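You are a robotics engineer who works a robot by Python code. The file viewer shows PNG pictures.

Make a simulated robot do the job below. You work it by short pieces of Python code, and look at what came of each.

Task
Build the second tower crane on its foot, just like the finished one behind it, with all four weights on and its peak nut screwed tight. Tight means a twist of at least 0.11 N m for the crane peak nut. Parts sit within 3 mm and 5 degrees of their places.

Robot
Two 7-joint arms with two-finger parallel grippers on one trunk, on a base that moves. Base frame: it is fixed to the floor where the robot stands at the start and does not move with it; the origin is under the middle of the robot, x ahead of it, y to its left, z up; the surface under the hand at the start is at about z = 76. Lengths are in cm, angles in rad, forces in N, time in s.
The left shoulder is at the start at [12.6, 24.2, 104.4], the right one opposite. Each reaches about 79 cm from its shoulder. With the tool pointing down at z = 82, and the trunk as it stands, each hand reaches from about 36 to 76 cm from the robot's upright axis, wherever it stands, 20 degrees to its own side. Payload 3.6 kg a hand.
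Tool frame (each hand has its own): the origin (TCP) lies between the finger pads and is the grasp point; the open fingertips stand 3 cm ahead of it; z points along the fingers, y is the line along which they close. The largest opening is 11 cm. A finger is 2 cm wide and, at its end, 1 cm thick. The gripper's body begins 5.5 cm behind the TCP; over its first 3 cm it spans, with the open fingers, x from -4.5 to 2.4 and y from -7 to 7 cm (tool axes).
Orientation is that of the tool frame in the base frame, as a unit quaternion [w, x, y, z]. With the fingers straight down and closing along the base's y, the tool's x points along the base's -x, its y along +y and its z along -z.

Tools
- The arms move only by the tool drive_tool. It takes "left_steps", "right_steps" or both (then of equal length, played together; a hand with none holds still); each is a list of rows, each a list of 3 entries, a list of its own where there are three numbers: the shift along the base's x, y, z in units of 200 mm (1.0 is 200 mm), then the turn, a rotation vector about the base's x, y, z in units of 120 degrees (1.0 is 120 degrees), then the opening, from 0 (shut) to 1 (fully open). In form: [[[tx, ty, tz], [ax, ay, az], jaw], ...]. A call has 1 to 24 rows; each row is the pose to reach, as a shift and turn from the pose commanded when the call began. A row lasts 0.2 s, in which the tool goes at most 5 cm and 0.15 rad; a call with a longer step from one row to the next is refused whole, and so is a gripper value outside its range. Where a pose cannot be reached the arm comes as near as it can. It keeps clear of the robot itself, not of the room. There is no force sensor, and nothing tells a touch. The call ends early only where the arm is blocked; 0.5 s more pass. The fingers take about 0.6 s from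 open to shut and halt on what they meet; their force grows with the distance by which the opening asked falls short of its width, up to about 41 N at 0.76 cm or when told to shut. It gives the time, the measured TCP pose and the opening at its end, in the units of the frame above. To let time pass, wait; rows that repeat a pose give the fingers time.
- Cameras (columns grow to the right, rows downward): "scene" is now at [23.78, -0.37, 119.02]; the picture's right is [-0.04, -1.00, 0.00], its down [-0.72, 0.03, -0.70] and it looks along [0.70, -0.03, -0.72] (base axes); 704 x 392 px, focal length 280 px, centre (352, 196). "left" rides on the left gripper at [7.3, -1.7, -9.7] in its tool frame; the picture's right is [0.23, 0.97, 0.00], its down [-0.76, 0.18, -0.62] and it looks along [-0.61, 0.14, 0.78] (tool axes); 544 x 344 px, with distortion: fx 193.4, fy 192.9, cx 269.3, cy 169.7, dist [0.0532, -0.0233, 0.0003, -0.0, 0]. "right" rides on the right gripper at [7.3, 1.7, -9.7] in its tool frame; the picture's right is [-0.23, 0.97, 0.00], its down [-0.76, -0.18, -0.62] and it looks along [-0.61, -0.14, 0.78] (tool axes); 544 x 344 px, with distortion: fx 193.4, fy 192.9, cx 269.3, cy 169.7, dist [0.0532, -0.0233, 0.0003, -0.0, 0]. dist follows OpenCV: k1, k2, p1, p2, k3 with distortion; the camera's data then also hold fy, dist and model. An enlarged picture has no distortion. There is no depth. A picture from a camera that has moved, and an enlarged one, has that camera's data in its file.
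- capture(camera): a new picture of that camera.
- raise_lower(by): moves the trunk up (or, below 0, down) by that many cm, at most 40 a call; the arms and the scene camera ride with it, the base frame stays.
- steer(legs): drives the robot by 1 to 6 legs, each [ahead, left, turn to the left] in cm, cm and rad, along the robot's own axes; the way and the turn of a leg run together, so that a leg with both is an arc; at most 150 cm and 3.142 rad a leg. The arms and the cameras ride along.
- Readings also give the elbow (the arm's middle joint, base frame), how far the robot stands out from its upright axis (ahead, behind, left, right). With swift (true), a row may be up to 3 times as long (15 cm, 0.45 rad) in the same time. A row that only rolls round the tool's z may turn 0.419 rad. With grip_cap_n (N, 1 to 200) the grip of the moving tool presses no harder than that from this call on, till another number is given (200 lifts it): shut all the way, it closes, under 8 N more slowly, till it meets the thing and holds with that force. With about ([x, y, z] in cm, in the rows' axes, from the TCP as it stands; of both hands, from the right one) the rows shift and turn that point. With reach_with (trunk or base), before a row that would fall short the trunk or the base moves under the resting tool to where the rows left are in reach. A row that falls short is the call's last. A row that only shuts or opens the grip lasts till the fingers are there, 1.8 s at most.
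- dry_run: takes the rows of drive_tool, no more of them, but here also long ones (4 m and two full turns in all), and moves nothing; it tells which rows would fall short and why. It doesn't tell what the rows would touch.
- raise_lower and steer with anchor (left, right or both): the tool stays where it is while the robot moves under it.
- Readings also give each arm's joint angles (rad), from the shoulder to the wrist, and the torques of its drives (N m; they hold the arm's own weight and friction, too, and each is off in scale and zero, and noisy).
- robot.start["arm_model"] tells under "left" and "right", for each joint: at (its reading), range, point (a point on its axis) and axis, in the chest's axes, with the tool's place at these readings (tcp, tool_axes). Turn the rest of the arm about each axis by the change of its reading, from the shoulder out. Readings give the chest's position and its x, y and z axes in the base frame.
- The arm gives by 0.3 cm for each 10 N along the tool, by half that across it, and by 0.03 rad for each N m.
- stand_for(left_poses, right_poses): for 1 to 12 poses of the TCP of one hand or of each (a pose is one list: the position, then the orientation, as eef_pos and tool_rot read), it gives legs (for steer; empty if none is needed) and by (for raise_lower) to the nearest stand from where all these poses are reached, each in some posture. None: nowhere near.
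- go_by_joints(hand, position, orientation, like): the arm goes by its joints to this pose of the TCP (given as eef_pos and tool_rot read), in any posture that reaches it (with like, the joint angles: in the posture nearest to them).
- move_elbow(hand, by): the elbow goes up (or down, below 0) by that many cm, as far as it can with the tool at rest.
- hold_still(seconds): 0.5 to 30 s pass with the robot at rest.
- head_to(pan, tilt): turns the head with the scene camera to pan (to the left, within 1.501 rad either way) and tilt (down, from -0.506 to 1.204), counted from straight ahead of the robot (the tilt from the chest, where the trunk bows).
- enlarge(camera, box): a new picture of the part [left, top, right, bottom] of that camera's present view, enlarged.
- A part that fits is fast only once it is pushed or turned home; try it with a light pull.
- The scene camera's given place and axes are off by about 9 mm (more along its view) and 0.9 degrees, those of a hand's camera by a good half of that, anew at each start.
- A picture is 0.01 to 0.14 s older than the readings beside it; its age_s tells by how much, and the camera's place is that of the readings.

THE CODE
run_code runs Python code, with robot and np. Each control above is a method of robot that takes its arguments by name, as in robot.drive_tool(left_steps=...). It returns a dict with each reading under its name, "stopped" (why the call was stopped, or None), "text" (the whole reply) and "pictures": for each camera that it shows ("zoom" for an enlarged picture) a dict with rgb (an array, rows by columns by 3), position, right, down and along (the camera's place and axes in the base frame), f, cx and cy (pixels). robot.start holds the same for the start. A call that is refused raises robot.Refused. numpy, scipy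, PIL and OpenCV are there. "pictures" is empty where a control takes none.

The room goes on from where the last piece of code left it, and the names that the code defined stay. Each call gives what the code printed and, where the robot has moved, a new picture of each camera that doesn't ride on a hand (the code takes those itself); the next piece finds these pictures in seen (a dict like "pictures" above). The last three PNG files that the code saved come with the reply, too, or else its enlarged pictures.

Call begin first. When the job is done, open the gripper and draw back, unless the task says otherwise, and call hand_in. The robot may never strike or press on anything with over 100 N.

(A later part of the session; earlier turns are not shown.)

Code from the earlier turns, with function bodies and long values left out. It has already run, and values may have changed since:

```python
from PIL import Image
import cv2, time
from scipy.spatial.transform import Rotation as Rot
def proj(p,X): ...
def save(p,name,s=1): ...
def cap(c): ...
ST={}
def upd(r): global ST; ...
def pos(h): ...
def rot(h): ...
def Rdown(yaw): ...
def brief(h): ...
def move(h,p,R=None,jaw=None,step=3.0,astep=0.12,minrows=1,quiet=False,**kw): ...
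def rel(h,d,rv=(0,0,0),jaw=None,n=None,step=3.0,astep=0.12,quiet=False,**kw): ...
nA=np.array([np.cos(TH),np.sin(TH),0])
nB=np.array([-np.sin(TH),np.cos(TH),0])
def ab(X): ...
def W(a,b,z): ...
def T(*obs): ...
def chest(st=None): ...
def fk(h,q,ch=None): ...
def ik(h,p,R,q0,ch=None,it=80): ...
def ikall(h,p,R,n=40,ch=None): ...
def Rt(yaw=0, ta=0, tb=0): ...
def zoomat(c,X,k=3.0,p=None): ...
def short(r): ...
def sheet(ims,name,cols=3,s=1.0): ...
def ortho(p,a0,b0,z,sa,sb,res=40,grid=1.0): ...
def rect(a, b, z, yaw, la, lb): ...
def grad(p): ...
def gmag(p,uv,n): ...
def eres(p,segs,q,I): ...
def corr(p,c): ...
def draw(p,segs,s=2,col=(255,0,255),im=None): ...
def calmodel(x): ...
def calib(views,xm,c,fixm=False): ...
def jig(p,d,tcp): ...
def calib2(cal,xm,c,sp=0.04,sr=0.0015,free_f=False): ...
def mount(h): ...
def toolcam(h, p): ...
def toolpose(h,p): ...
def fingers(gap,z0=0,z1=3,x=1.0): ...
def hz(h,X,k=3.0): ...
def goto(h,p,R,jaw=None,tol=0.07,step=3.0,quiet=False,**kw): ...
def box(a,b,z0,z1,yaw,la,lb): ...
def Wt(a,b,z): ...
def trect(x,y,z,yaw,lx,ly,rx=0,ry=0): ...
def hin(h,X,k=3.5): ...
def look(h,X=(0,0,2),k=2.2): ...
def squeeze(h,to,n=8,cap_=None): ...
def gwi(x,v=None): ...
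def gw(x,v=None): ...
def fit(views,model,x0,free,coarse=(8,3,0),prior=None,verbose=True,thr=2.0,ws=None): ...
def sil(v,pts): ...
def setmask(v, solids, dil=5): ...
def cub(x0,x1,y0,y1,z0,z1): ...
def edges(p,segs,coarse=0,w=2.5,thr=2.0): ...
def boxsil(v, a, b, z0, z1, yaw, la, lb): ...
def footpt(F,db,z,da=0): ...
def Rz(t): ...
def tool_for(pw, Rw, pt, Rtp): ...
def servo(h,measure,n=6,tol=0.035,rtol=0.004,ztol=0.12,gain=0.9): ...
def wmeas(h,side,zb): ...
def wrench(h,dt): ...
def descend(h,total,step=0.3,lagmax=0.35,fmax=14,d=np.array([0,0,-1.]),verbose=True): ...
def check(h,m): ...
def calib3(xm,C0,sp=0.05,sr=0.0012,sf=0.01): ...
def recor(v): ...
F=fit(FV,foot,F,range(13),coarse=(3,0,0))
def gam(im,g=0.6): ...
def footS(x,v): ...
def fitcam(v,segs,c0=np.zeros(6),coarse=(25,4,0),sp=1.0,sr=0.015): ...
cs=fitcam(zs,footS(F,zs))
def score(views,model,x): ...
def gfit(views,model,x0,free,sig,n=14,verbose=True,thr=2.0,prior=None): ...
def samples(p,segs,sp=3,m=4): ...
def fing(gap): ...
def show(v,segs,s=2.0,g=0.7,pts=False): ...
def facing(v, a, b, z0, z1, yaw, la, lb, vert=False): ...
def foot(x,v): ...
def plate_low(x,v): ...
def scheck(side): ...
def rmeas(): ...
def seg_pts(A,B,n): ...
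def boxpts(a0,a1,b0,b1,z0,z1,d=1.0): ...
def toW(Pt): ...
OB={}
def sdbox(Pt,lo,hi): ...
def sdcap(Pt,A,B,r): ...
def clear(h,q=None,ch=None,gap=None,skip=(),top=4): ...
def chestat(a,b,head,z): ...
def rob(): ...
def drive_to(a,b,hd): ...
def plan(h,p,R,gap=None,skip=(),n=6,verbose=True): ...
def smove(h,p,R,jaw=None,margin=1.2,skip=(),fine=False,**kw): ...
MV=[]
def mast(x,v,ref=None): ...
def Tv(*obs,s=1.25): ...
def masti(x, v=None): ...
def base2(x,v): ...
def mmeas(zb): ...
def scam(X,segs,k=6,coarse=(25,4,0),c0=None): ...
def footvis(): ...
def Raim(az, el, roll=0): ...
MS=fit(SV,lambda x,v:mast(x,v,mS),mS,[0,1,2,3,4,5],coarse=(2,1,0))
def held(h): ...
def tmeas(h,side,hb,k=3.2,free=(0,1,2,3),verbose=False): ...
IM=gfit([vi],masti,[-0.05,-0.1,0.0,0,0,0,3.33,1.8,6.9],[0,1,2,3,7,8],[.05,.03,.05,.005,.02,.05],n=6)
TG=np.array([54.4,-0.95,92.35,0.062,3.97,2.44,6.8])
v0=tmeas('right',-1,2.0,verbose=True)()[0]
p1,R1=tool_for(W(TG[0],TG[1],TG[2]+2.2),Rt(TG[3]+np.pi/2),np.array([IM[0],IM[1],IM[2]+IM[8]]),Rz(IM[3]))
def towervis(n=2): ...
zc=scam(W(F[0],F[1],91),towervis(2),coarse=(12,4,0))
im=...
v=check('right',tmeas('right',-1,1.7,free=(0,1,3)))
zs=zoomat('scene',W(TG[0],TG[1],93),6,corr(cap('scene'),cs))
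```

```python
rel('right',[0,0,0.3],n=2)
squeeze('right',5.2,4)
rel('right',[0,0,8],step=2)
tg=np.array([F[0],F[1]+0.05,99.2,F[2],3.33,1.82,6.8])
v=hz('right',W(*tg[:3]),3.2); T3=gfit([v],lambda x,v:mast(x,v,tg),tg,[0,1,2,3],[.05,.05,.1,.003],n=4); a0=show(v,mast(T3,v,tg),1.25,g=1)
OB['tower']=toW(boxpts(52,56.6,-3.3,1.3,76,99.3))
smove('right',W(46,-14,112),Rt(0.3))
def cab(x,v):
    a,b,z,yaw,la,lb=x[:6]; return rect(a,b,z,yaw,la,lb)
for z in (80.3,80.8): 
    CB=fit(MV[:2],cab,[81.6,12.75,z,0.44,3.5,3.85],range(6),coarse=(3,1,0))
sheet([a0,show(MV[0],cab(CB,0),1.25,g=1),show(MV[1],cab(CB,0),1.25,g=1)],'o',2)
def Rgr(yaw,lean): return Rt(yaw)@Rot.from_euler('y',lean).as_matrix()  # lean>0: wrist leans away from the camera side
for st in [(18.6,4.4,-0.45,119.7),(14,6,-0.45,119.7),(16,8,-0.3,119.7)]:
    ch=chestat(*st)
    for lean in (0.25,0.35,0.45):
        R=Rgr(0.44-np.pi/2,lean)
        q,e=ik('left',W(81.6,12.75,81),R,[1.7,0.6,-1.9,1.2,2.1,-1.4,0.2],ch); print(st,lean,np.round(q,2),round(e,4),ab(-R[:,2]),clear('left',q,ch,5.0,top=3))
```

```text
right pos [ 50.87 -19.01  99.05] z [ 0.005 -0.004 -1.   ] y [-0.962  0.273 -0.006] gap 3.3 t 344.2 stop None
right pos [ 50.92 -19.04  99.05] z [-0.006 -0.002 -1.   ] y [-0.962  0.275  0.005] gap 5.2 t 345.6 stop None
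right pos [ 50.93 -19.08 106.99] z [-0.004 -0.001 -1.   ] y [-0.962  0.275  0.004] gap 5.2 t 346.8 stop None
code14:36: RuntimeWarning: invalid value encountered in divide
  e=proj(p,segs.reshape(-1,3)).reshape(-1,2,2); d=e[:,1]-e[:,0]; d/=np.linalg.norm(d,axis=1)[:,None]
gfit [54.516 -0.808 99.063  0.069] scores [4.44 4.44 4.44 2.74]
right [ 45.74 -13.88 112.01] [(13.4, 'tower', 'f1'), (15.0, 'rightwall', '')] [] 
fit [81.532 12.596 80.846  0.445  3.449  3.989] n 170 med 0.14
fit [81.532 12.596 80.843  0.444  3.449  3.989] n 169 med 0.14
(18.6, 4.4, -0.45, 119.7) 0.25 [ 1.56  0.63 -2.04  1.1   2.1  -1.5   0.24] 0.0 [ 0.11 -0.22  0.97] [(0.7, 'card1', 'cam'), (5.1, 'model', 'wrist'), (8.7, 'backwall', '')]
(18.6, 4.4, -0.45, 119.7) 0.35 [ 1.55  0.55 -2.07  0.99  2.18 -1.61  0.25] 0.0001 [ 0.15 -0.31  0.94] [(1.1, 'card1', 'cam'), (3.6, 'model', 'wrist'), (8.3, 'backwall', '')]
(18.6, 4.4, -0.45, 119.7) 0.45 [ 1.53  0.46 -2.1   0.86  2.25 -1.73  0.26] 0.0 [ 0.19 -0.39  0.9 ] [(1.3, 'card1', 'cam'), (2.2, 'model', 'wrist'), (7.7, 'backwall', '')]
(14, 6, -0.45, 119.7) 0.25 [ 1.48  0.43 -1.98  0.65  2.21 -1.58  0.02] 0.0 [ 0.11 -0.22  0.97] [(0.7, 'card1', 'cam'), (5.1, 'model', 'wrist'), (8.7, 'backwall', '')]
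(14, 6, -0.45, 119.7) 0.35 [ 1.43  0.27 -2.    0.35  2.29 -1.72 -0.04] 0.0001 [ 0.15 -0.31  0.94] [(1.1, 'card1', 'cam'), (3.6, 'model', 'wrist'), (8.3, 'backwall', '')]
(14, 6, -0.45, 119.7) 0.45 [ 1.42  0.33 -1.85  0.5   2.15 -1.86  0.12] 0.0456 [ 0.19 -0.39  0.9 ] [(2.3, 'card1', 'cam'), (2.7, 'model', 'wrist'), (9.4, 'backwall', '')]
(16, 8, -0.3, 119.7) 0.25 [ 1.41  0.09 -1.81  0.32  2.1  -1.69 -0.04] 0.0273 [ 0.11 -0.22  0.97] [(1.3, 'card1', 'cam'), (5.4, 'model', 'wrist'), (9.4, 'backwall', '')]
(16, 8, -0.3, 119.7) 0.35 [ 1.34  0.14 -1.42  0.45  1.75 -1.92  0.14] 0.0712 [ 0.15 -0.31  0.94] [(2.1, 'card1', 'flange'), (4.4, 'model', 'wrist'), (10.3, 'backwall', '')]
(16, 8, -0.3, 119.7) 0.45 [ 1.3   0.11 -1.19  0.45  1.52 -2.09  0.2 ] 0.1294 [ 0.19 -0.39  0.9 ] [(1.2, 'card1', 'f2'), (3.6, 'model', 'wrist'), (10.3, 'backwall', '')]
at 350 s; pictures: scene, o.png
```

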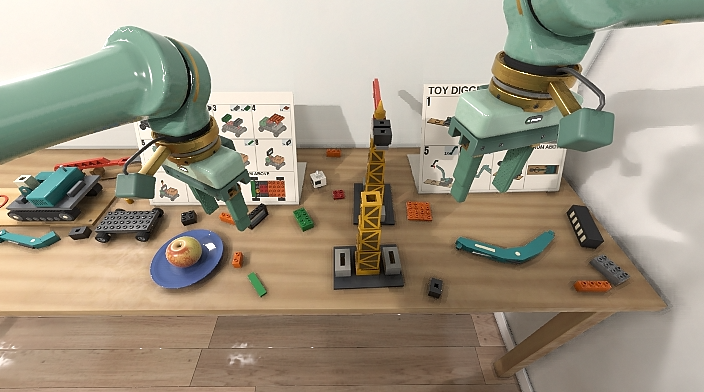

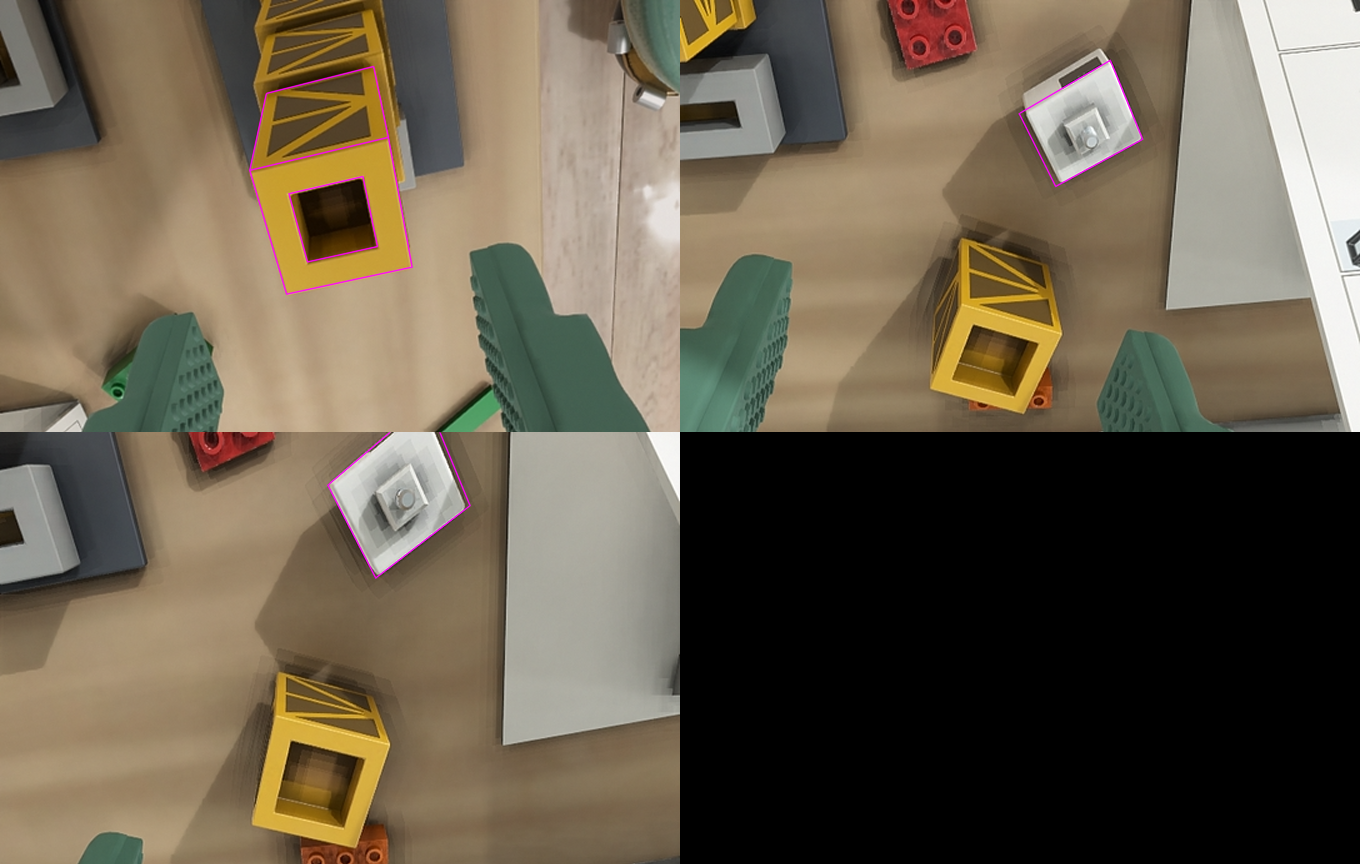

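```python
sc=corr(cap('scene'),cs)
def wire(c):
    return np.array([[c[i],c[j]] for i in range(8) for j in range(i) if bin(i^j).count('1')==1])
ims=[]
for h,sg in(('left',-1),('right',1)):
    z=corr(zoomat('scene',pos(h)+[0,0,8],2.2,sc),cs); yb=6.2
    S=np.concatenate([wire(pos(h)+c@rot(h).T) for c in [cub(-4.5,2.4,-yb,yb,-11.5,-5.5),cub(5.5,11.5,sg*2-3,sg*2+3,-15,-8.3)]])
    ims.append(draw(z,S,1.3)[:,150:780])
sheet(ims,'o',2)
ch=chestat(18.6,4.4,-0.45,119.7)
for lean in (-0.5,-0.7,-0.9,-1.1):
    R=Rgr(0.44,lean); tcp=W(81.55,12.7,79.6)-R[:,2]*1.8
    q,e=ik('left',tcp,R,[1.7,0.8,-1.9,1.6,2.1,-1.4,1.8],ch); print(lean,np.round(q,2),round(e,4),ab(-R[:,2]),clear('left',q,ch,5.2,top=3))
for lean in (0.2,0.35,0.5):
    R=Rgr(0.44-np.pi/2,lean); tcp=W(81.55,12.2,79.6)-R[:,2]*2.0
    q,e=ik('left',tcp,R,[1.7,0.6,-1.9,1.2,2.1,-1.4,0.2],ch); print(lean,np.round(q,2),round(e,4),ab(-R[:,2]),clear('left',q,ch,4.8,top=3))
```

```text
-0.5 [ 1.61  0.76 -2.15  1.63  1.27 -1.34  2.49] 0.0001 [-0.43 -0.2   0.88] [(0.4, 'card1', 'body'), (3.4, 'model', 'cam'), (9.3, 'tower', 'cam')]
-0.7 [ 1.58  0.69 -2.21  1.67  1.13 -1.51  2.75] 0.0 [-0.58 -0.27  0.76] [(1.4, 'card1', 'f1'), (2.4, 'model', 'wrist'), (7.8, 'tower', 'cam')]
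-0.9 [ 1.52  0.62 -2.24  1.66  1.06 -1.73  2.98] 0.0 [-0.71 -0.33  0.62] [(1.5, 'card1', 'f1'), (2.2, 'model', 'wrist'), (4.9, 'tower', 'wrist')]
-1.1 [ 1.2   0.66 -1.88  1.6   0.84 -2.06  2.98] 0.0002 [-0.81 -0.38  0.45] [(1.7, 'card1', 'f1'), (2.4, 'model', 'wrist'), (2.7, 'tower', 'wrist')]
0.2 [ 1.57  0.64 -2.03  1.14  2.08 -1.46  0.24] 0.0 [ 0.08 -0.18  0.98] [(1.1, 'card1', 'cam'), (5.0, 'model', 'wrist'), (8.8, 'backwall', '')]
0.35 [ 1.55  0.52 -2.07  0.96  2.2  -1.63  0.26] 0.0001 [ 0.15 -0.31  0.94] [(1.6, 'card1', 'cam'), (2.4, 'model', 'wrist'), (8.1, 'backwall', '')]
0.5 [ 1.5   0.36 -2.1   0.71  2.32 -1.82  0.24] 0.0 [ 0.2  -0.43  0.88] [(0.2, 'model', 'wrist'), (2.2, 'card1', 'cam'), (7.0, 'backwall', '')]
at 350 s; pictures: o.png
```

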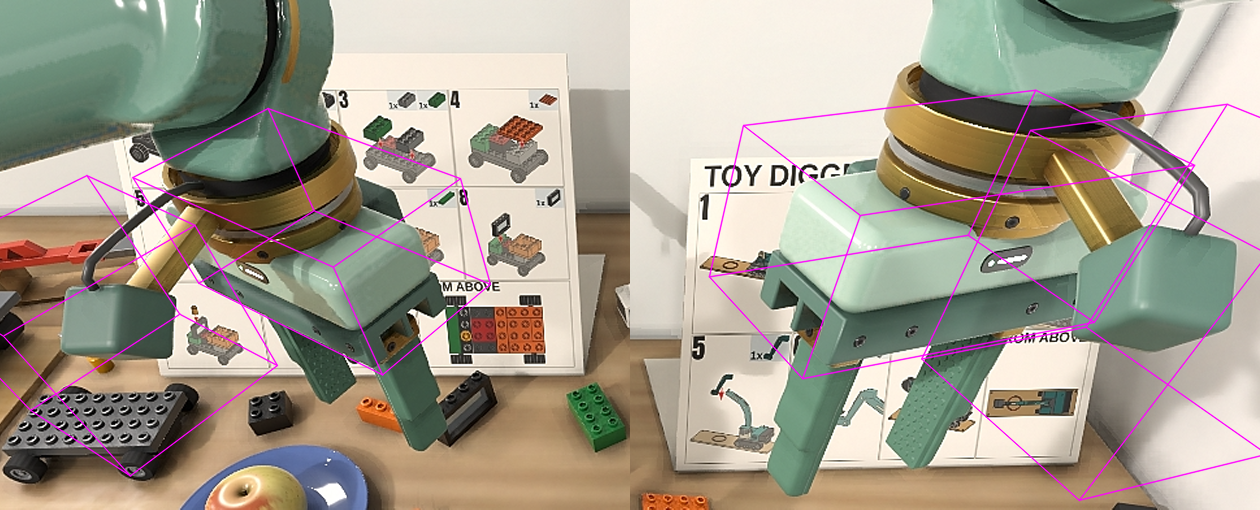

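```python
def clear(h,q=None,ch=None,gap=None,skip=(),top=4):
    q=ST[h+'_joint angles'] if q is None else q; gap=ST[h+'_finger_gap'] if gap is None else gap
    p_,R_,pts,axs=fk(h,q,ch); sg=-1 if h=='left' else 1; out=[]
    yb=max(6.0,gap/2+1.5); cl,chh=[6,sg*2-2.3,-13.5],[10.7,sg*2+2.3,-8.4]
    for n,Pt in OB.items():
        if n in skip: continue
        L=(Pt-p_)@R_
        parts={'upper':sdcap(Pt,pts[1],pts[3],7),'fore':sdcap(Pt,pts[3],pts[5],5),'wrist':sdcap(Pt,pts[5],pts[5]+R_[:,2]*2,5.8),'flange':sdcap(Pt,pts[5],p_-R_[:,2]*11,4.5),
          'body':sdbox(L,[-4.5,-yb,-11.5],[2.4,yb,-5.5]),'cam':sdbox(L,cl,chh),
          'f1':sdbox(L,[-1,gap/2,-5.5],[1,gap/2+1.5,3]),'f2':sdbox(L,[-1,-gap/2-1.5,-5.5],[1,-gap/2,3])}
        k=min(parts,key=lambda k:parts[k].min()); out.append((round(float(parts[k].min()),1),n,k))
    crn=np.array([p_+R_@c for c in np.vstack([cub(-4.5,2.4,-yb,yb,-11.5,-5.5),cub(cl[0],chh[0],cl[1],chh[1],cl[2],chh[2]),cub(-1,1,-gap/2-1.5,gap/2+1.5,-5.5,3)])])
    out.append((round(float(min(99-(crn@nA).max(),99-pts[5]@nA-5.8)),1),'backwall',''))
    out.append((round(float(min((crn@nB).min(),pts[5]@nB-6.2,pts[3]@nB-7.5)+62),1),'rightwall',''))
    return sorted(out)[:top]
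def sdrive(a,b,hd,margin=3.0):
    r0=rob(); c0,C0=chest(); worst=(99,)
    path=[(r0[0]+t*(a-r0[0]),r0[1]+t*(b-r0[1]),r0[2]) for t in np.linspace(0,1,max(3,int(np.hypot(a-r0[0],b-r0[1])/2)))]+[(a,b,r0[2]+t*(hd-r0[2])) for t in np.linspace(0,1,max(2,int(abs(hd-r0[2])/0.04)))]
    for pa,pb,ph in path:
        Rr=Rz(ph-r0[2]); ch=(W(pa,pb,0)+Rr@(c0-W(r0[0],r0[1],0)),Rr@C0)
        for h in('left','right'):
            c=clear(h,ch=ch)[0]
            if c[0]<worst[0]: worst=c+(h,)
    print('drive clearance',worst)
    if worst[0]<margin: raise RuntimeError('unsafe drive')
    return drive_to(a,b,hd)
smove('left',W(46,31,113),Rt(-0.3),jaw=0.45); smove('right',W(46,-12,117),Rt(0.3))
sdrive(18.6,4.4,-0.45)
upd(robot.head_to(pan=0.45,tilt=0.85))
smove('left',W(74,12,108),Rt(-1.1))
smove('left',W(78,9,98),Rgr(0.44-np.pi/2,0.15))
CV=[hz('left',W(81.5,12.6,80),4)]
smove('left',W(82,9,91),Rgr(0.44-np.pi/2,0.3))
CV.append(hz('left',W(81.5,12.6,80),3))
sheet([show(v,cab(CB,0),1.25,g=1) for v in CV],'o',2)
```

```text
left [ 46.03  31.11 113.03] [(26.9, 'apple', 'f1'), (28.4, 'tower', 'f2')] [] 
right [ 46.04 -12.14 117.02] [(16.8, 'tower', 'f1'), (17.0, 'rightwall', '')] [] 
drive clearance (9.2, 'model', 'f1', 'right')
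robot [18.36   4.14  -0.444] None [] []
left [ 73.97  12.12 108.03] [(10.6, 'model', 'body'), (11.4, 'card1', 'f1')] [] 
left [78.05  8.9  98.08] [(3.1, 'model', 'body'), (5.7, 'card1', 'f1')] [] 
left [81.88  9.11 90.83] [(2.2, 'model', 'wrist'), (4.7, 'card1', 'body')] []
at 361 s; pictures: scene, o.png
```

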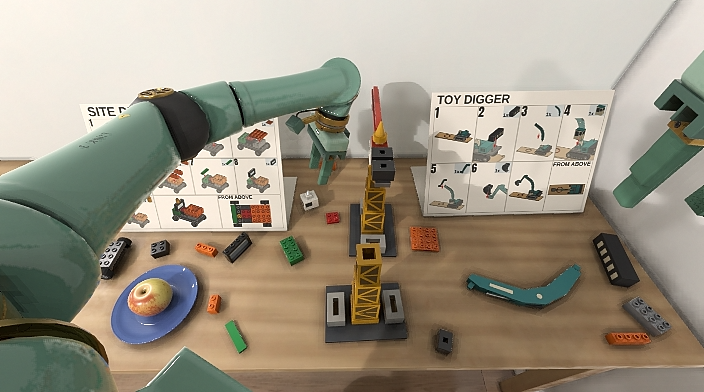

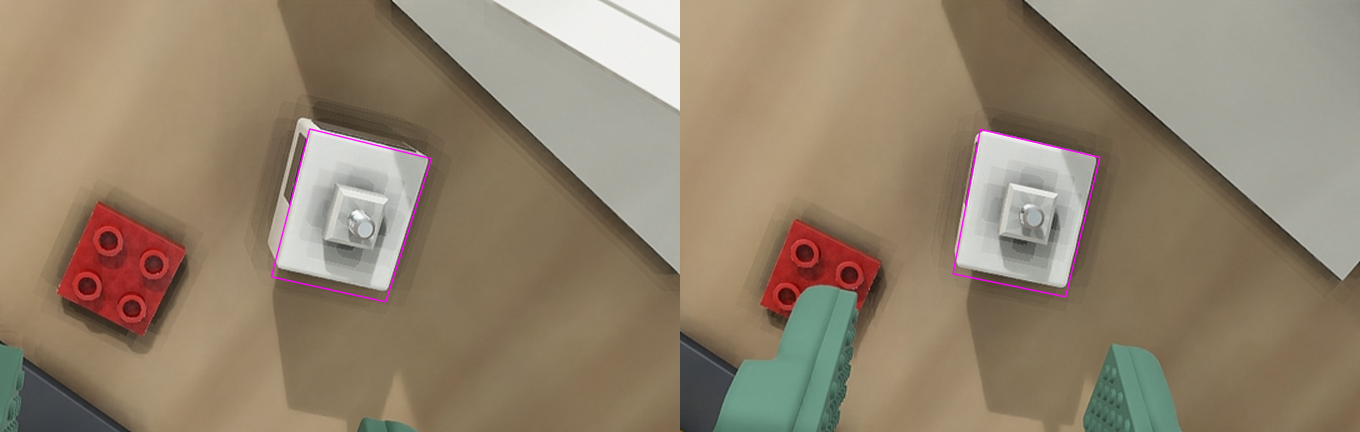

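```python
CB=fit(CV,cab,[81.5,12.7,80.8,0.444,3.42,3.8],[0,1,3,4,5],coarse=(3,1,0))
Rg=Rgr(CB[3]-np.pi/2,0.3); tcp=W(CB[0],CB[1],79.7)-Rg[:,2]*1.8
smove('left',tcp-Rg[:,2]*6+W(0,-0.3,0),Rg,step=1.5)
smove('left',tcp-Rg[:,2]*3,Rg,step=1.5,fine=True)
v=hz('left',W(*CB[:3]),3); c=fit([v],cab,CB,[0,1,3],coarse=(3,1,0)); a1=show(v,cab(c,0),1.25,g=1)
zs=zoomat('scene',W(82,12,89),3,corr(cap('scene'),cs))
sheet([a1,zs['rgb']],'o',2)
```

```text
fit [81.459 12.721 80.8    0.449  3.37   3.761] n 252 med 0.42
left [82.47 10.4  87.16] [(2.4, 'model', 'wrist'), (4.6, 'card1', 'body')] [] 
left [82.15 11.48 84.36] [(3.5, 'card1', 'cam'), (3.5, 'model', 'wrist')] [] 
fit [81.534 12.601 80.8    0.446  3.37   3.761] n 174 med 1.17
at 365 s; pictures: scene, o.png
```

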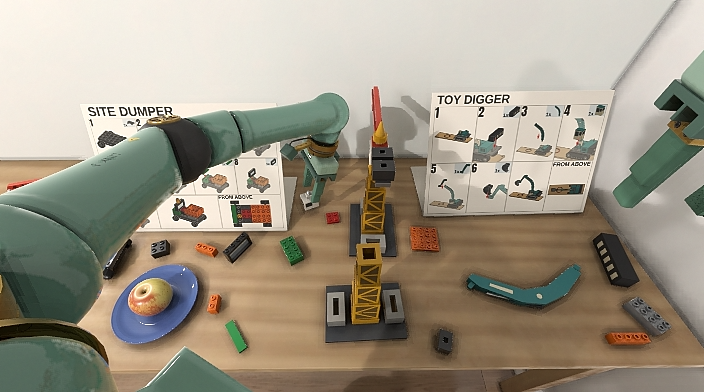

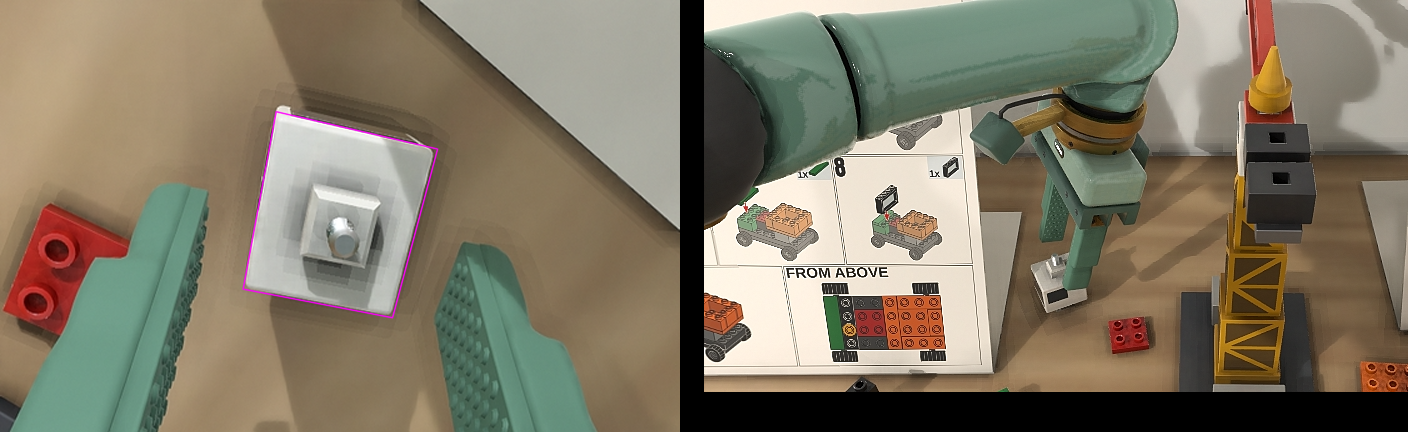

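```python
tcp=W(81.48,12.68,79.5)-Rg[:,2]*1.8
smove('left',tcp,Rg,step=1.0,fine=True)
squeeze('left',3.9,4); squeeze('left',3.0,6); 
assert 3.2<ST['left_finger_gap']<3.6
GP=(pos('left'),rot('left'))
vi0=hin('left',[0,0,1],3.5)
smove('left',tcp+W(0,-0.3,1.5),Rg,step=0.8)
smove('left',W(81.5,10,88),Rg,step=1.5)
smove('left',W(77,10,97),Rgr(0.44-np.pi/2,0.15))
smove('left',W(70,15,104),Rgr(-1.2,0.15))
vi=hin('left',[0,0,1],3.5)
sheet([vi0['rgb'],vi['rgb']],'o',2,1.25)
```

```text
left [81.74 12.28 81.2 ] [(1.9, 'card1', 'cam'), (4.3, 'model', 'wrist')] [] 
left pos [ 81.06 -16.11  81.22] z [-0.037  0.296 -0.954] y [ 0.994  0.109 -0.005] gap 3.96 t 370.1 stop None
left pos [ 80.99 -16.18  81.23] z [-0.039  0.298 -0.954] y [ 0.994  0.111 -0.006] gap 3.33 t 371.6 stop None
left [81.72 12.04 82.75] [(2.6, 'card1', 'cam'), (4.0, 'model', 'wrist')] [] 
left [81.45  9.9  88.01] [(2.3, 'model', 'wrist'), (4.3, 'card1', 'body')] [] 
left [77.05 10.05 96.91] [(3.9, 'model', 'body'), (5.8, 'card1', 'f1')] [] 
left [ 70.05  14.96 103.97] [(10.6, 'model', 'body'), (12.9, 'card1', 'f1')] []
at 376 s; pictures: scene, o.png
```

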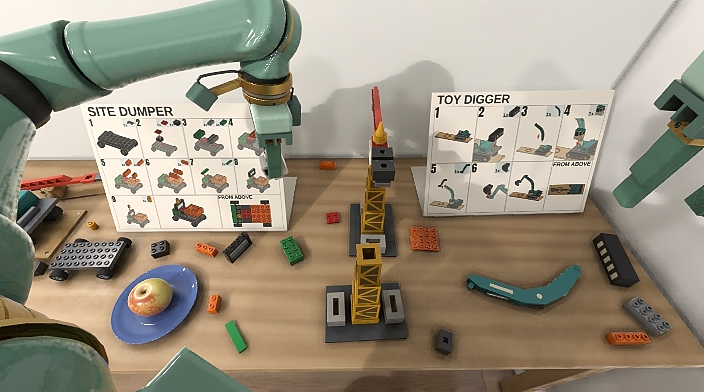

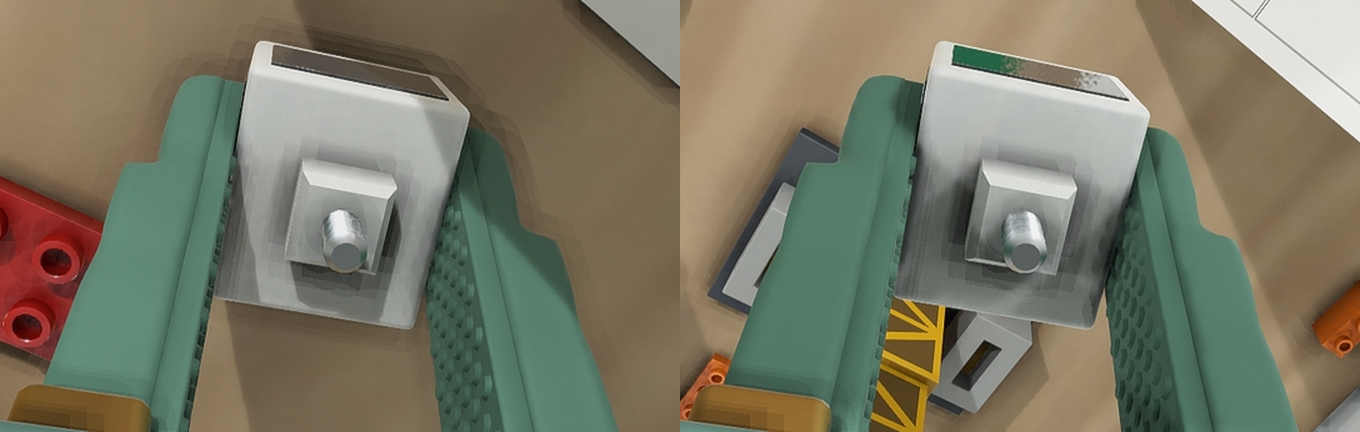

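```python
sdrive(3,2,-0.444); sdrive(3,2,0.0); upd(robot.head_to(pan=0.0,tilt=0.7))
# cab frame in the tool: origin at the top face's centre, z down, x to the front
Rtp=GP[1].T@Rt(CB[3]-np.pi/2); pt=GP[1].T@(W(CB[0],CB[1],80.6)-GP[0]); print(pt,Rot.from_matrix(Rtp).as_euler('zyx'))
def cabi(x,v=None):
    t=trect(x[0],x[1],x[2],x[3],x[6],x[7],x[4],x[5]); n=Rot.from_euler('zyx',[x[3],x[5],x[4]]).as_matrix()[:,2]; b=t+n*x[8]
    return np.concatenate([t,b[3:4]])
e=Rot.from_matrix(Rtp).as_euler('zyx')
IC=gfit([vi],cabi,[pt[0],-0.05,pt[2],e[0],e[2],e[1],3.76,3.33,3.0],[0,1,2,3,6,8],[.05,.03,.1,.005,.03,.1],n=6)
a1=show(vi,cabi(IC),1.25,g=1)
RtpC=Rot.from_euler('zyx',[IC[3],IC[5],IC[4]]).as_matrix(); ptC=np.array(IC[:3])
print(ab(GP[0]+GP[1]@ptC))
p1,R1=tool_for(W(54.4,-0.9,99.2+1.2+4.6),Rt(0.063-np.pi/2),ptC,RtpC)
smove('left',p1+W(-2,10,4),R1); smove('left',p1+[0,0,3],R1); smove('left',p1,R1,fine=True,step=1)
smove('right',W(50,-16,110),Raim(1.0,1.0),jaw=1.0)
smove('right',W(54,-16,104.5),Raim(np.pi/2,0.62))
v=hz('right',W(54.4,-1,101),6); print(ab(v['position']))
zs=zoomat('scene',W(54.4,-1,101),7,corr(cap('scene'),cs))
sheet([a1,cv2.resize(v['rgb'][::-1,::-1],None,fx=1.25,fy=1.25),zs['rgb']],'o',2)
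```

```text
drive clearance (8.8, 'rightwall', '', 'right')
robot [ 2.9    1.85  -0.446] None [] []
drive clearance (8.9, 'rightwall', '', 'right')
robot [ 3.16   1.64  -0.005] None [] []
[0.38494793 0.0418099  0.78127878] [ 0.00574022 -0.30475677 -0.00613035]
gfit [ 0.29  -0.065  0.836 -0.005  3.829  2.165] scores [5.43 5.08 5.08 5.02 4.87 3.95]
[81.4  12.61 80.52]
left [ 52.35   8.71 109.69] [(10.3, 'tower', 'f2'), (11.0, 'model', 'body')] [] 
left [ 54.58  -1.43 108.76] [(5.9, 'model', 'f1'), (6.3, 'tower', 'f1')] [] 
left [ 54.57  -1.56 105.62] [(3.2, 'tower', 'f1'), (5.4, 'model', 'body')] [] 
right [ 49.87 -16.06 110.24] [(6.5, 'rightwall', ''), (12.9, 'tower', 'f1')] [] 
right [ 54.03 -15.81 104.32] [(7.6, 'model', 'f2'), (8.0, 'rightwall', '')] [] 
[ 52.61 -28.81 104.2 ]
at 393 s; pictures: scene, o.png
```

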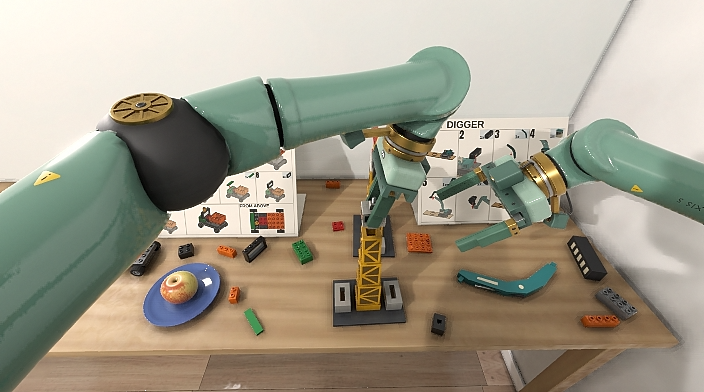

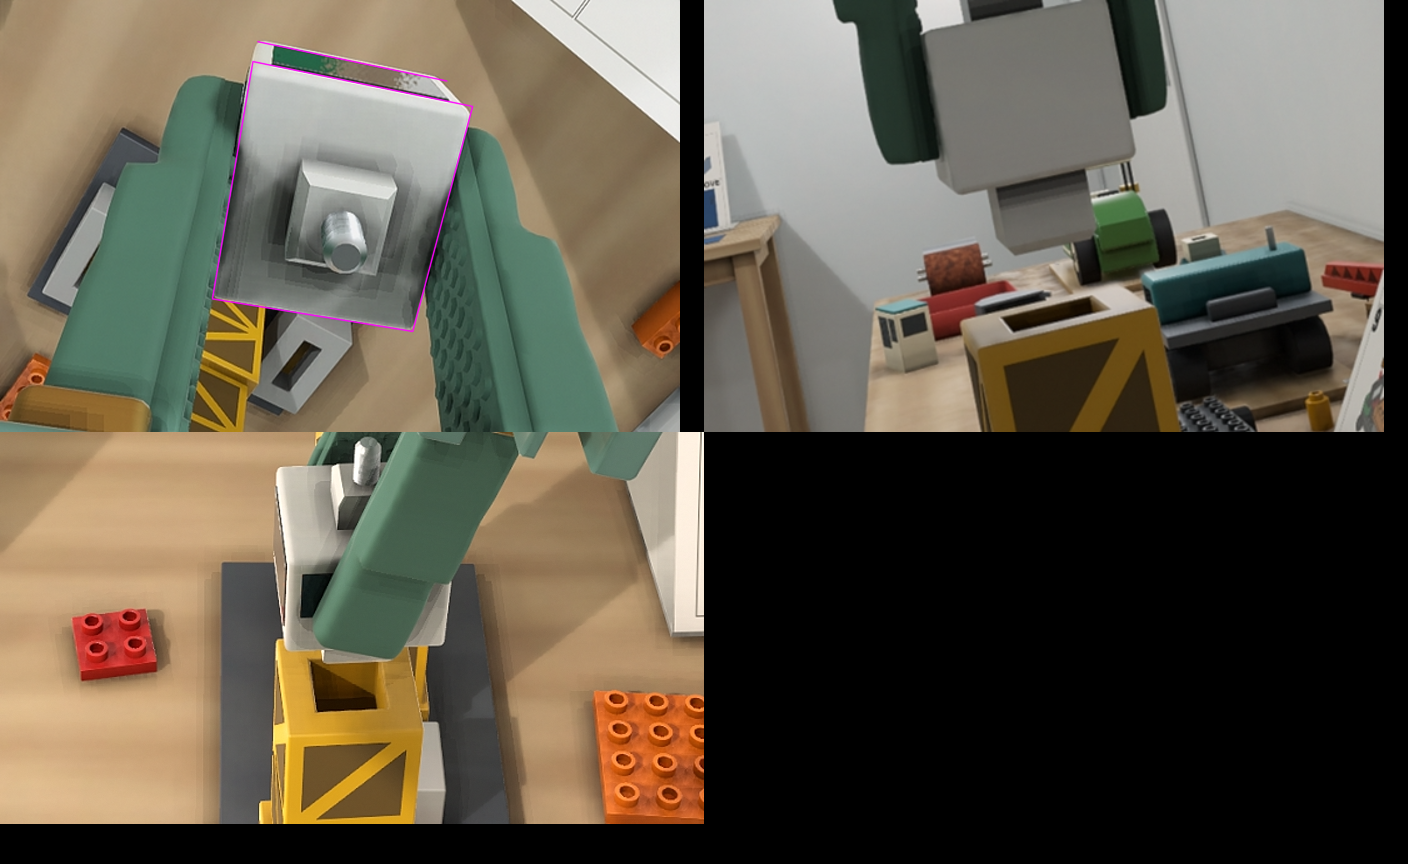

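```python
uA=lambda: np.cos(F[2])*nA+np.sin(F[2])*nB
uB=lambda: -np.sin(F[2])*nA+np.cos(F[2])*nB
AX=np.array([54.4,-0.92])
def elev(p,view,off,z0,sw,sh,res=80,c=0.0,tick=1.0):
    # view 'front': plane at off before the tower's axis, picture right = -b; 'side' (seen from the right): picture right = +a
    C=W(AX[0],AX[1],z0)
    if view=='front': C=C-uA()*off; r=-uB()
    elif view=='side': C=C-uB()*off; r=uA()
    else: C=C+uB()*off; r=-uA()
    H,Wd=int(sh*res),int(sw*res)
    xs=c-sw/2+(np.arange(Wd)+0.5)/res; zs_=sh/2-(np.arange(H)+0.5)/res
    X=C+xs[None,:,None]*r+zs_[:,None,None]*np.array([0,0,1.])
    uv=(proj(p,X.reshape(-1,3))-0.5).astype(np.float32).reshape(H,Wd,2)
    im=cv2.remap(p['rgb'],uv[...,0],uv[...,1],cv2.INTER_CUBIC)
    for x in np.arange(np.ceil((c-sw/2)/tick)*tick,c+sw/2,tick):
        u=int(round((x-c+sw/2)*res-0.5))
        for y in range(0,H,10): im[y:y+2,u]=(255,0,0) if abs(x)>1e-6 else (0,0,255)
        cv2.putText(im,'%g'%x,(u+2,12),0,0.4,(255,0,0),1)
    for z in np.arange(np.ceil(z0-sh/2),z0+sh/2,1.0):
        y=int((z0+sh/2-z)*res); cv2.line(im,(0,y),(8,y),(255,0,0),1); cv2.putText(im,'%g'%z,(10,y+4),0,0.4,(255,0,0),1)
    return im
def two(z0,off=0.9,sw=6,sh=7,k=6,res=100):
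    v=hz('right',W(AX[0],AX[1],z0),k); zs=corr(zoomat('scene',W(AX[0],AX[1],z0),7,corr(cap('scene'),cs)),cs)
    sheet([elev(v,'side',off,z0,sw,sh,res),elev(zs,'front',off,z0,sw,sh,res)],'o',2); return v,zs
rel('left',[0,0,-0.8],n=2)
v,zs=two(100.5)
```

```text
left pos [ 50.75 -19.81 104.92] z [ 0.077  0.293 -0.953] y [ 0.961 -0.277 -0.008] gap 3.33 t 394.3 stop None
at 394 s; pictures: scene, o.png
```

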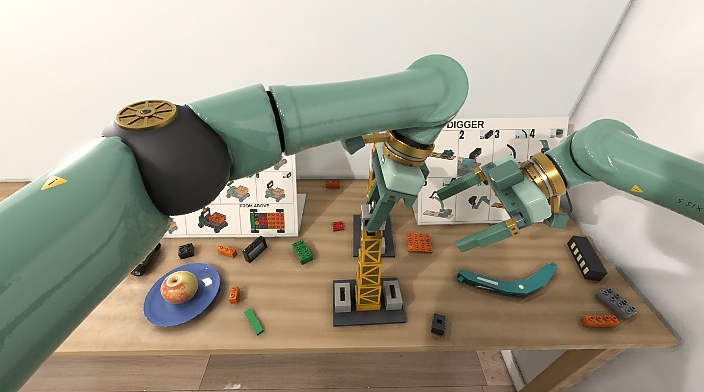

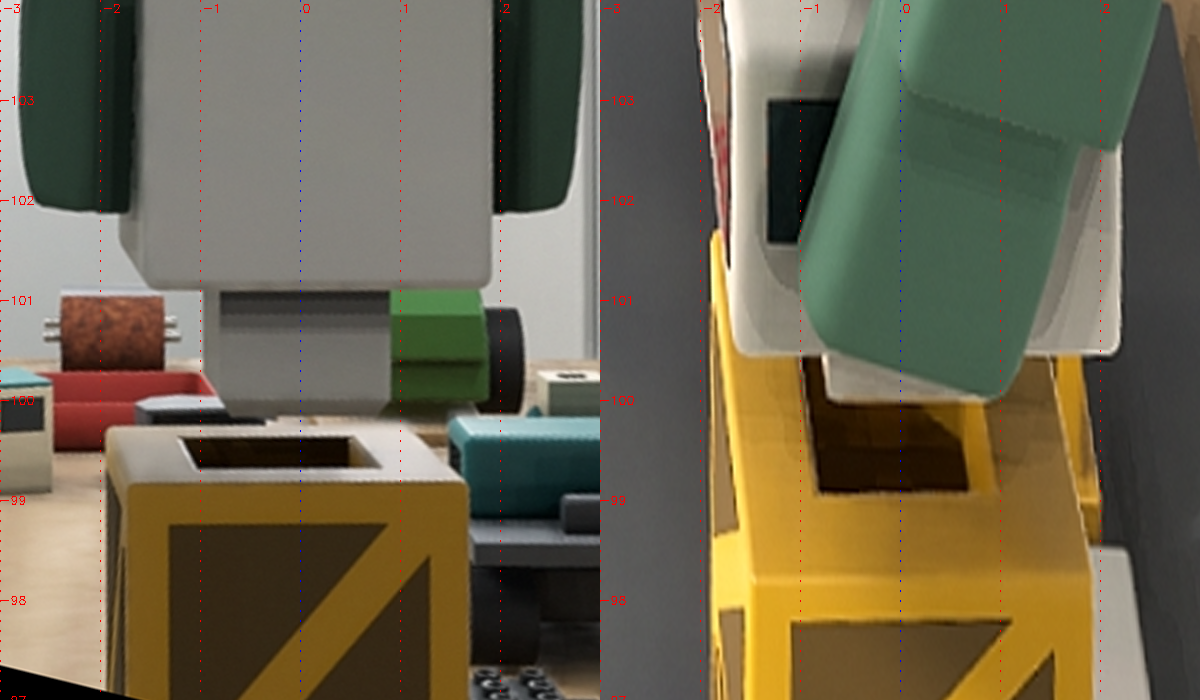

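```python
rel('left',-0.13*uA()+0.05*uB()+[0,0,-0.3],n=2)
v,zs=two(100.0,sh=4); a1=np.array(Image.open('o.png'))
descend('left',2.2,0.25,lagmax=0.33,fmax=8)
v,zs=two(100.0,off=1.7,sh=4); sheet([a1,np.array(Image.open('o.png'))],'o',1)
```

```text
left pos [ 50.73 -19.63 104.57] z [ 0.077  0.293 -0.953] y [ 0.961 -0.277 -0.008] gap 3.33 t 394.9 stop None
cmd 0.25 lag 0.05 pos [ 54.41  -1.43 104.37] side [ 0.03 -0.12] F [0. 0. 0.] gap 3.33
cmd 0.50 lag -0.04 pos [ 54.27  -1.49 104.03] side [-0.11 -0.18] F [-1.  0. -0.] gap 3.33
cmd 0.75 lag -0.11 pos [ 54.34  -1.44 103.71] side [-0.04 -0.12] F [-1. -0.  0.] gap 3.33
cmd 1.00 lag 0.04 pos [ 54.38  -1.4  103.61] side [-0.   -0.09] F [ 1. -1.  0.] gap 3.33
cmd 1.25 lag -0.08 pos [ 54.43  -1.45 103.24] side [ 0.05 -0.13] F [-1.  1. -1.] gap 3.33
cmd 1.50 lag -0.06 pos [ 54.43  -1.48 103.01] side [ 0.05 -0.16] F [-1.  1. -0.] gap 3.33
cmd 1.75 lag 0.17 pos [ 54.37  -1.43 102.99] side [-0.01 -0.11] F [ 1.  0. -2.] gap 3.33
cmd 2.00 lag 0.40 pos [ 54.33  -1.46 102.97] side [-0.05 -0.15] F [-1.  1. -8.] gap 3.33
at 401 s; pictures: scene, o.png
```

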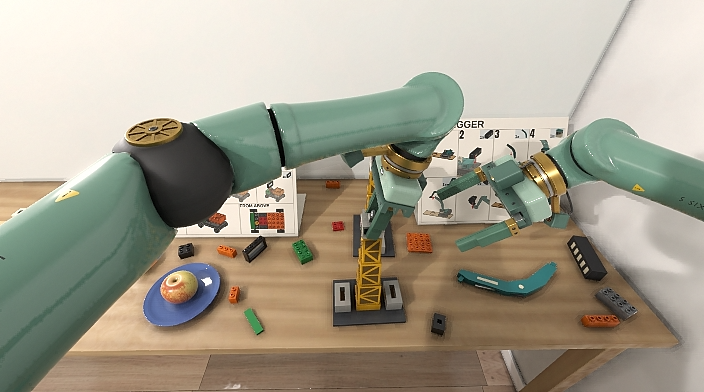

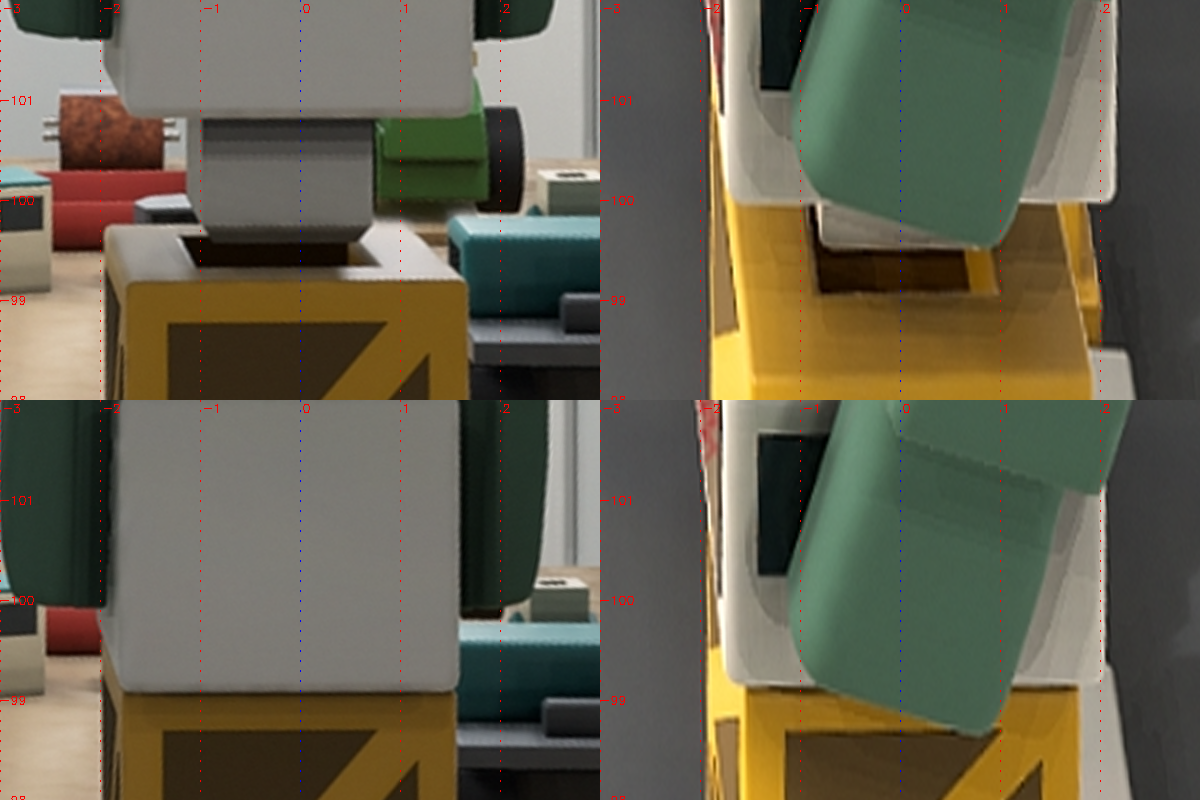

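```python
rel('left',[0,0,0.33],n=2)
squeeze('left',5.2,4)
rel('left',-rot('left')[:,2]*8,step=2)
v,zs=two(102.0,off=0.7,sh=7,sw=6,res=80)
OB['tower']=toW(np.vstack([boxpts(52,56.6,-3.3,1.3,76,102.3),boxpts(53.6,55.2,-1.7,-0.1,102,104.7)]))
smove('left',W(46,22,115),Rt(-0.3))
smove('right',W(49,-18,110),Raim(1.0,1.0))
smove('right',W(44,-14,116),Rt(0.3),jaw=0.5)
sdrive(3,66,0); sdrive(19,66,-0.45)
upd(robot.head_to(pan=0.45,tilt=0.85)); print(ab(pos('left')),ab(pos('right')))
```

```text
left pos [ 50.68 -19.77 102.99] z [ 0.078  0.288 -0.954] y [ 0.96  -0.281 -0.006] gap 3.33 t 401.3 stop None
left pos [ 50.69 -19.76 103.01] z [ 0.076  0.291 -0.954] y [ 0.96  -0.279 -0.009] gap 5.24 t 403.0 stop None
left pos [ 49.97 -22.09 110.59] z [ 0.074  0.29  -0.954] y [ 0.96  -0.279 -0.01 ] gap 5.24 t 404.3 stop None
left [ 46.04  22.05 114.95] [(20.3, 'tower', 'f2'), (27.5, 'model', 'body')] [] 
right [ 49.06 -17.91 109.93] [(5.3, 'rightwall', ''), (12.9, 'tower', 'f1')] [] 
right [ 43.9  -14.09 116.24] [(14.6, 'rightwall', ''), (15.1, 'tower', 'f1')] [] 
drive clearance (11.3, 'tower', 'f2', 'right')
robot [ 2.81  66.    -0.004] None [] []
drive clearance (22.3, 'card1', 'f1', 'left')
robot [19.12  66.02  -0.458] None [] []
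[ 66.57  65.41 115.01] [ 48.79  33.84 116.17]
at 420 s; pictures: scene, o.png
```

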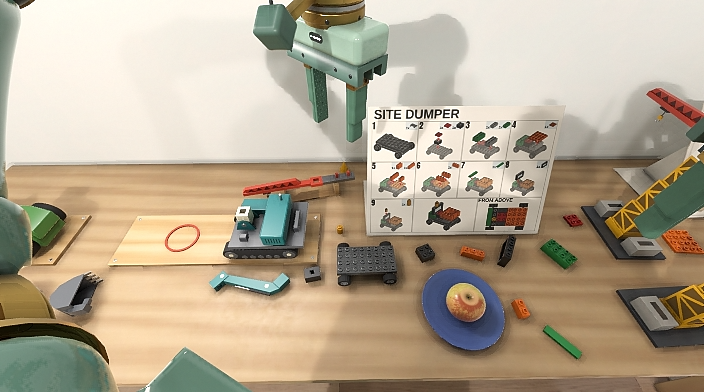

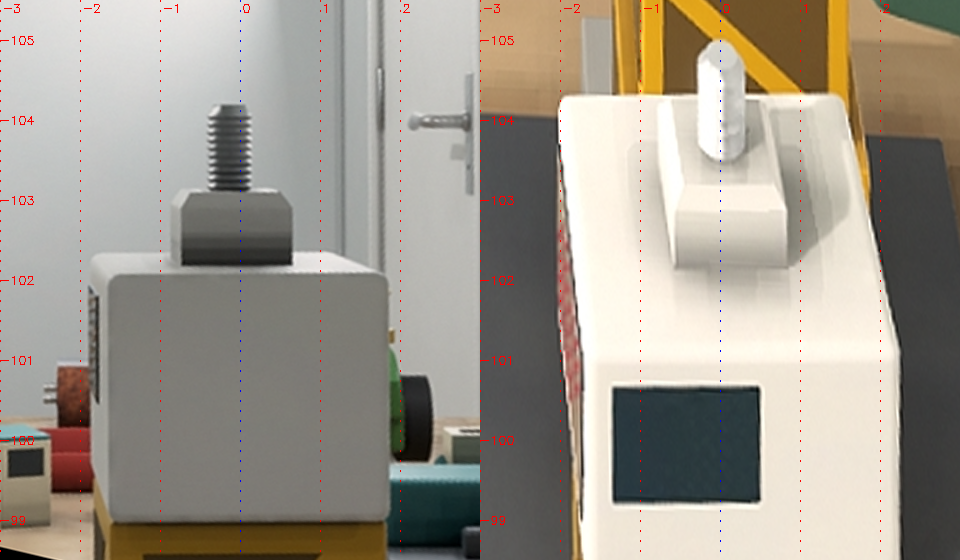

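```python
JV=[];NV=[]
for (a,b,z,y,ta) in [(80,76,104,0,0.1),(90,75,99,0,0.2),(88,70,96,-0.5,0.25)]:
    smove('left',W(a,b,z),Rt(y,ta))
    JV.append(hz('left',W(87,77,80),1.7 if z>100 else 1.5)); NV.append(hz('left',W(94,65,78),5))
sheet([v['rgb'][::-1,::-1] for v in JV]+[v['rgb'][::-1,::-1] for v in NV],'a',3,0.85)
sheet([ortho(JV[0],88,77,80.5,18,36,36),ortho(JV[1],88,77,80.5,18,36,36)],'o',1)
```

```text
left [ 80.03  76.07 103.94] [(13.8, 'card1', 'f2'), (13.9, 'digger', 'f1')] [] 
left [89.97 74.73 99.08] [(5.9, 'backwall', ''), (9.8, 'card1', 'body')] [] 
left [87.88 70.14 95.99] [(3.4, 'card1', 'body'), (6.0, 'backwall', '')] []
at 425 s; pictures: scene, a.png, o.png
```

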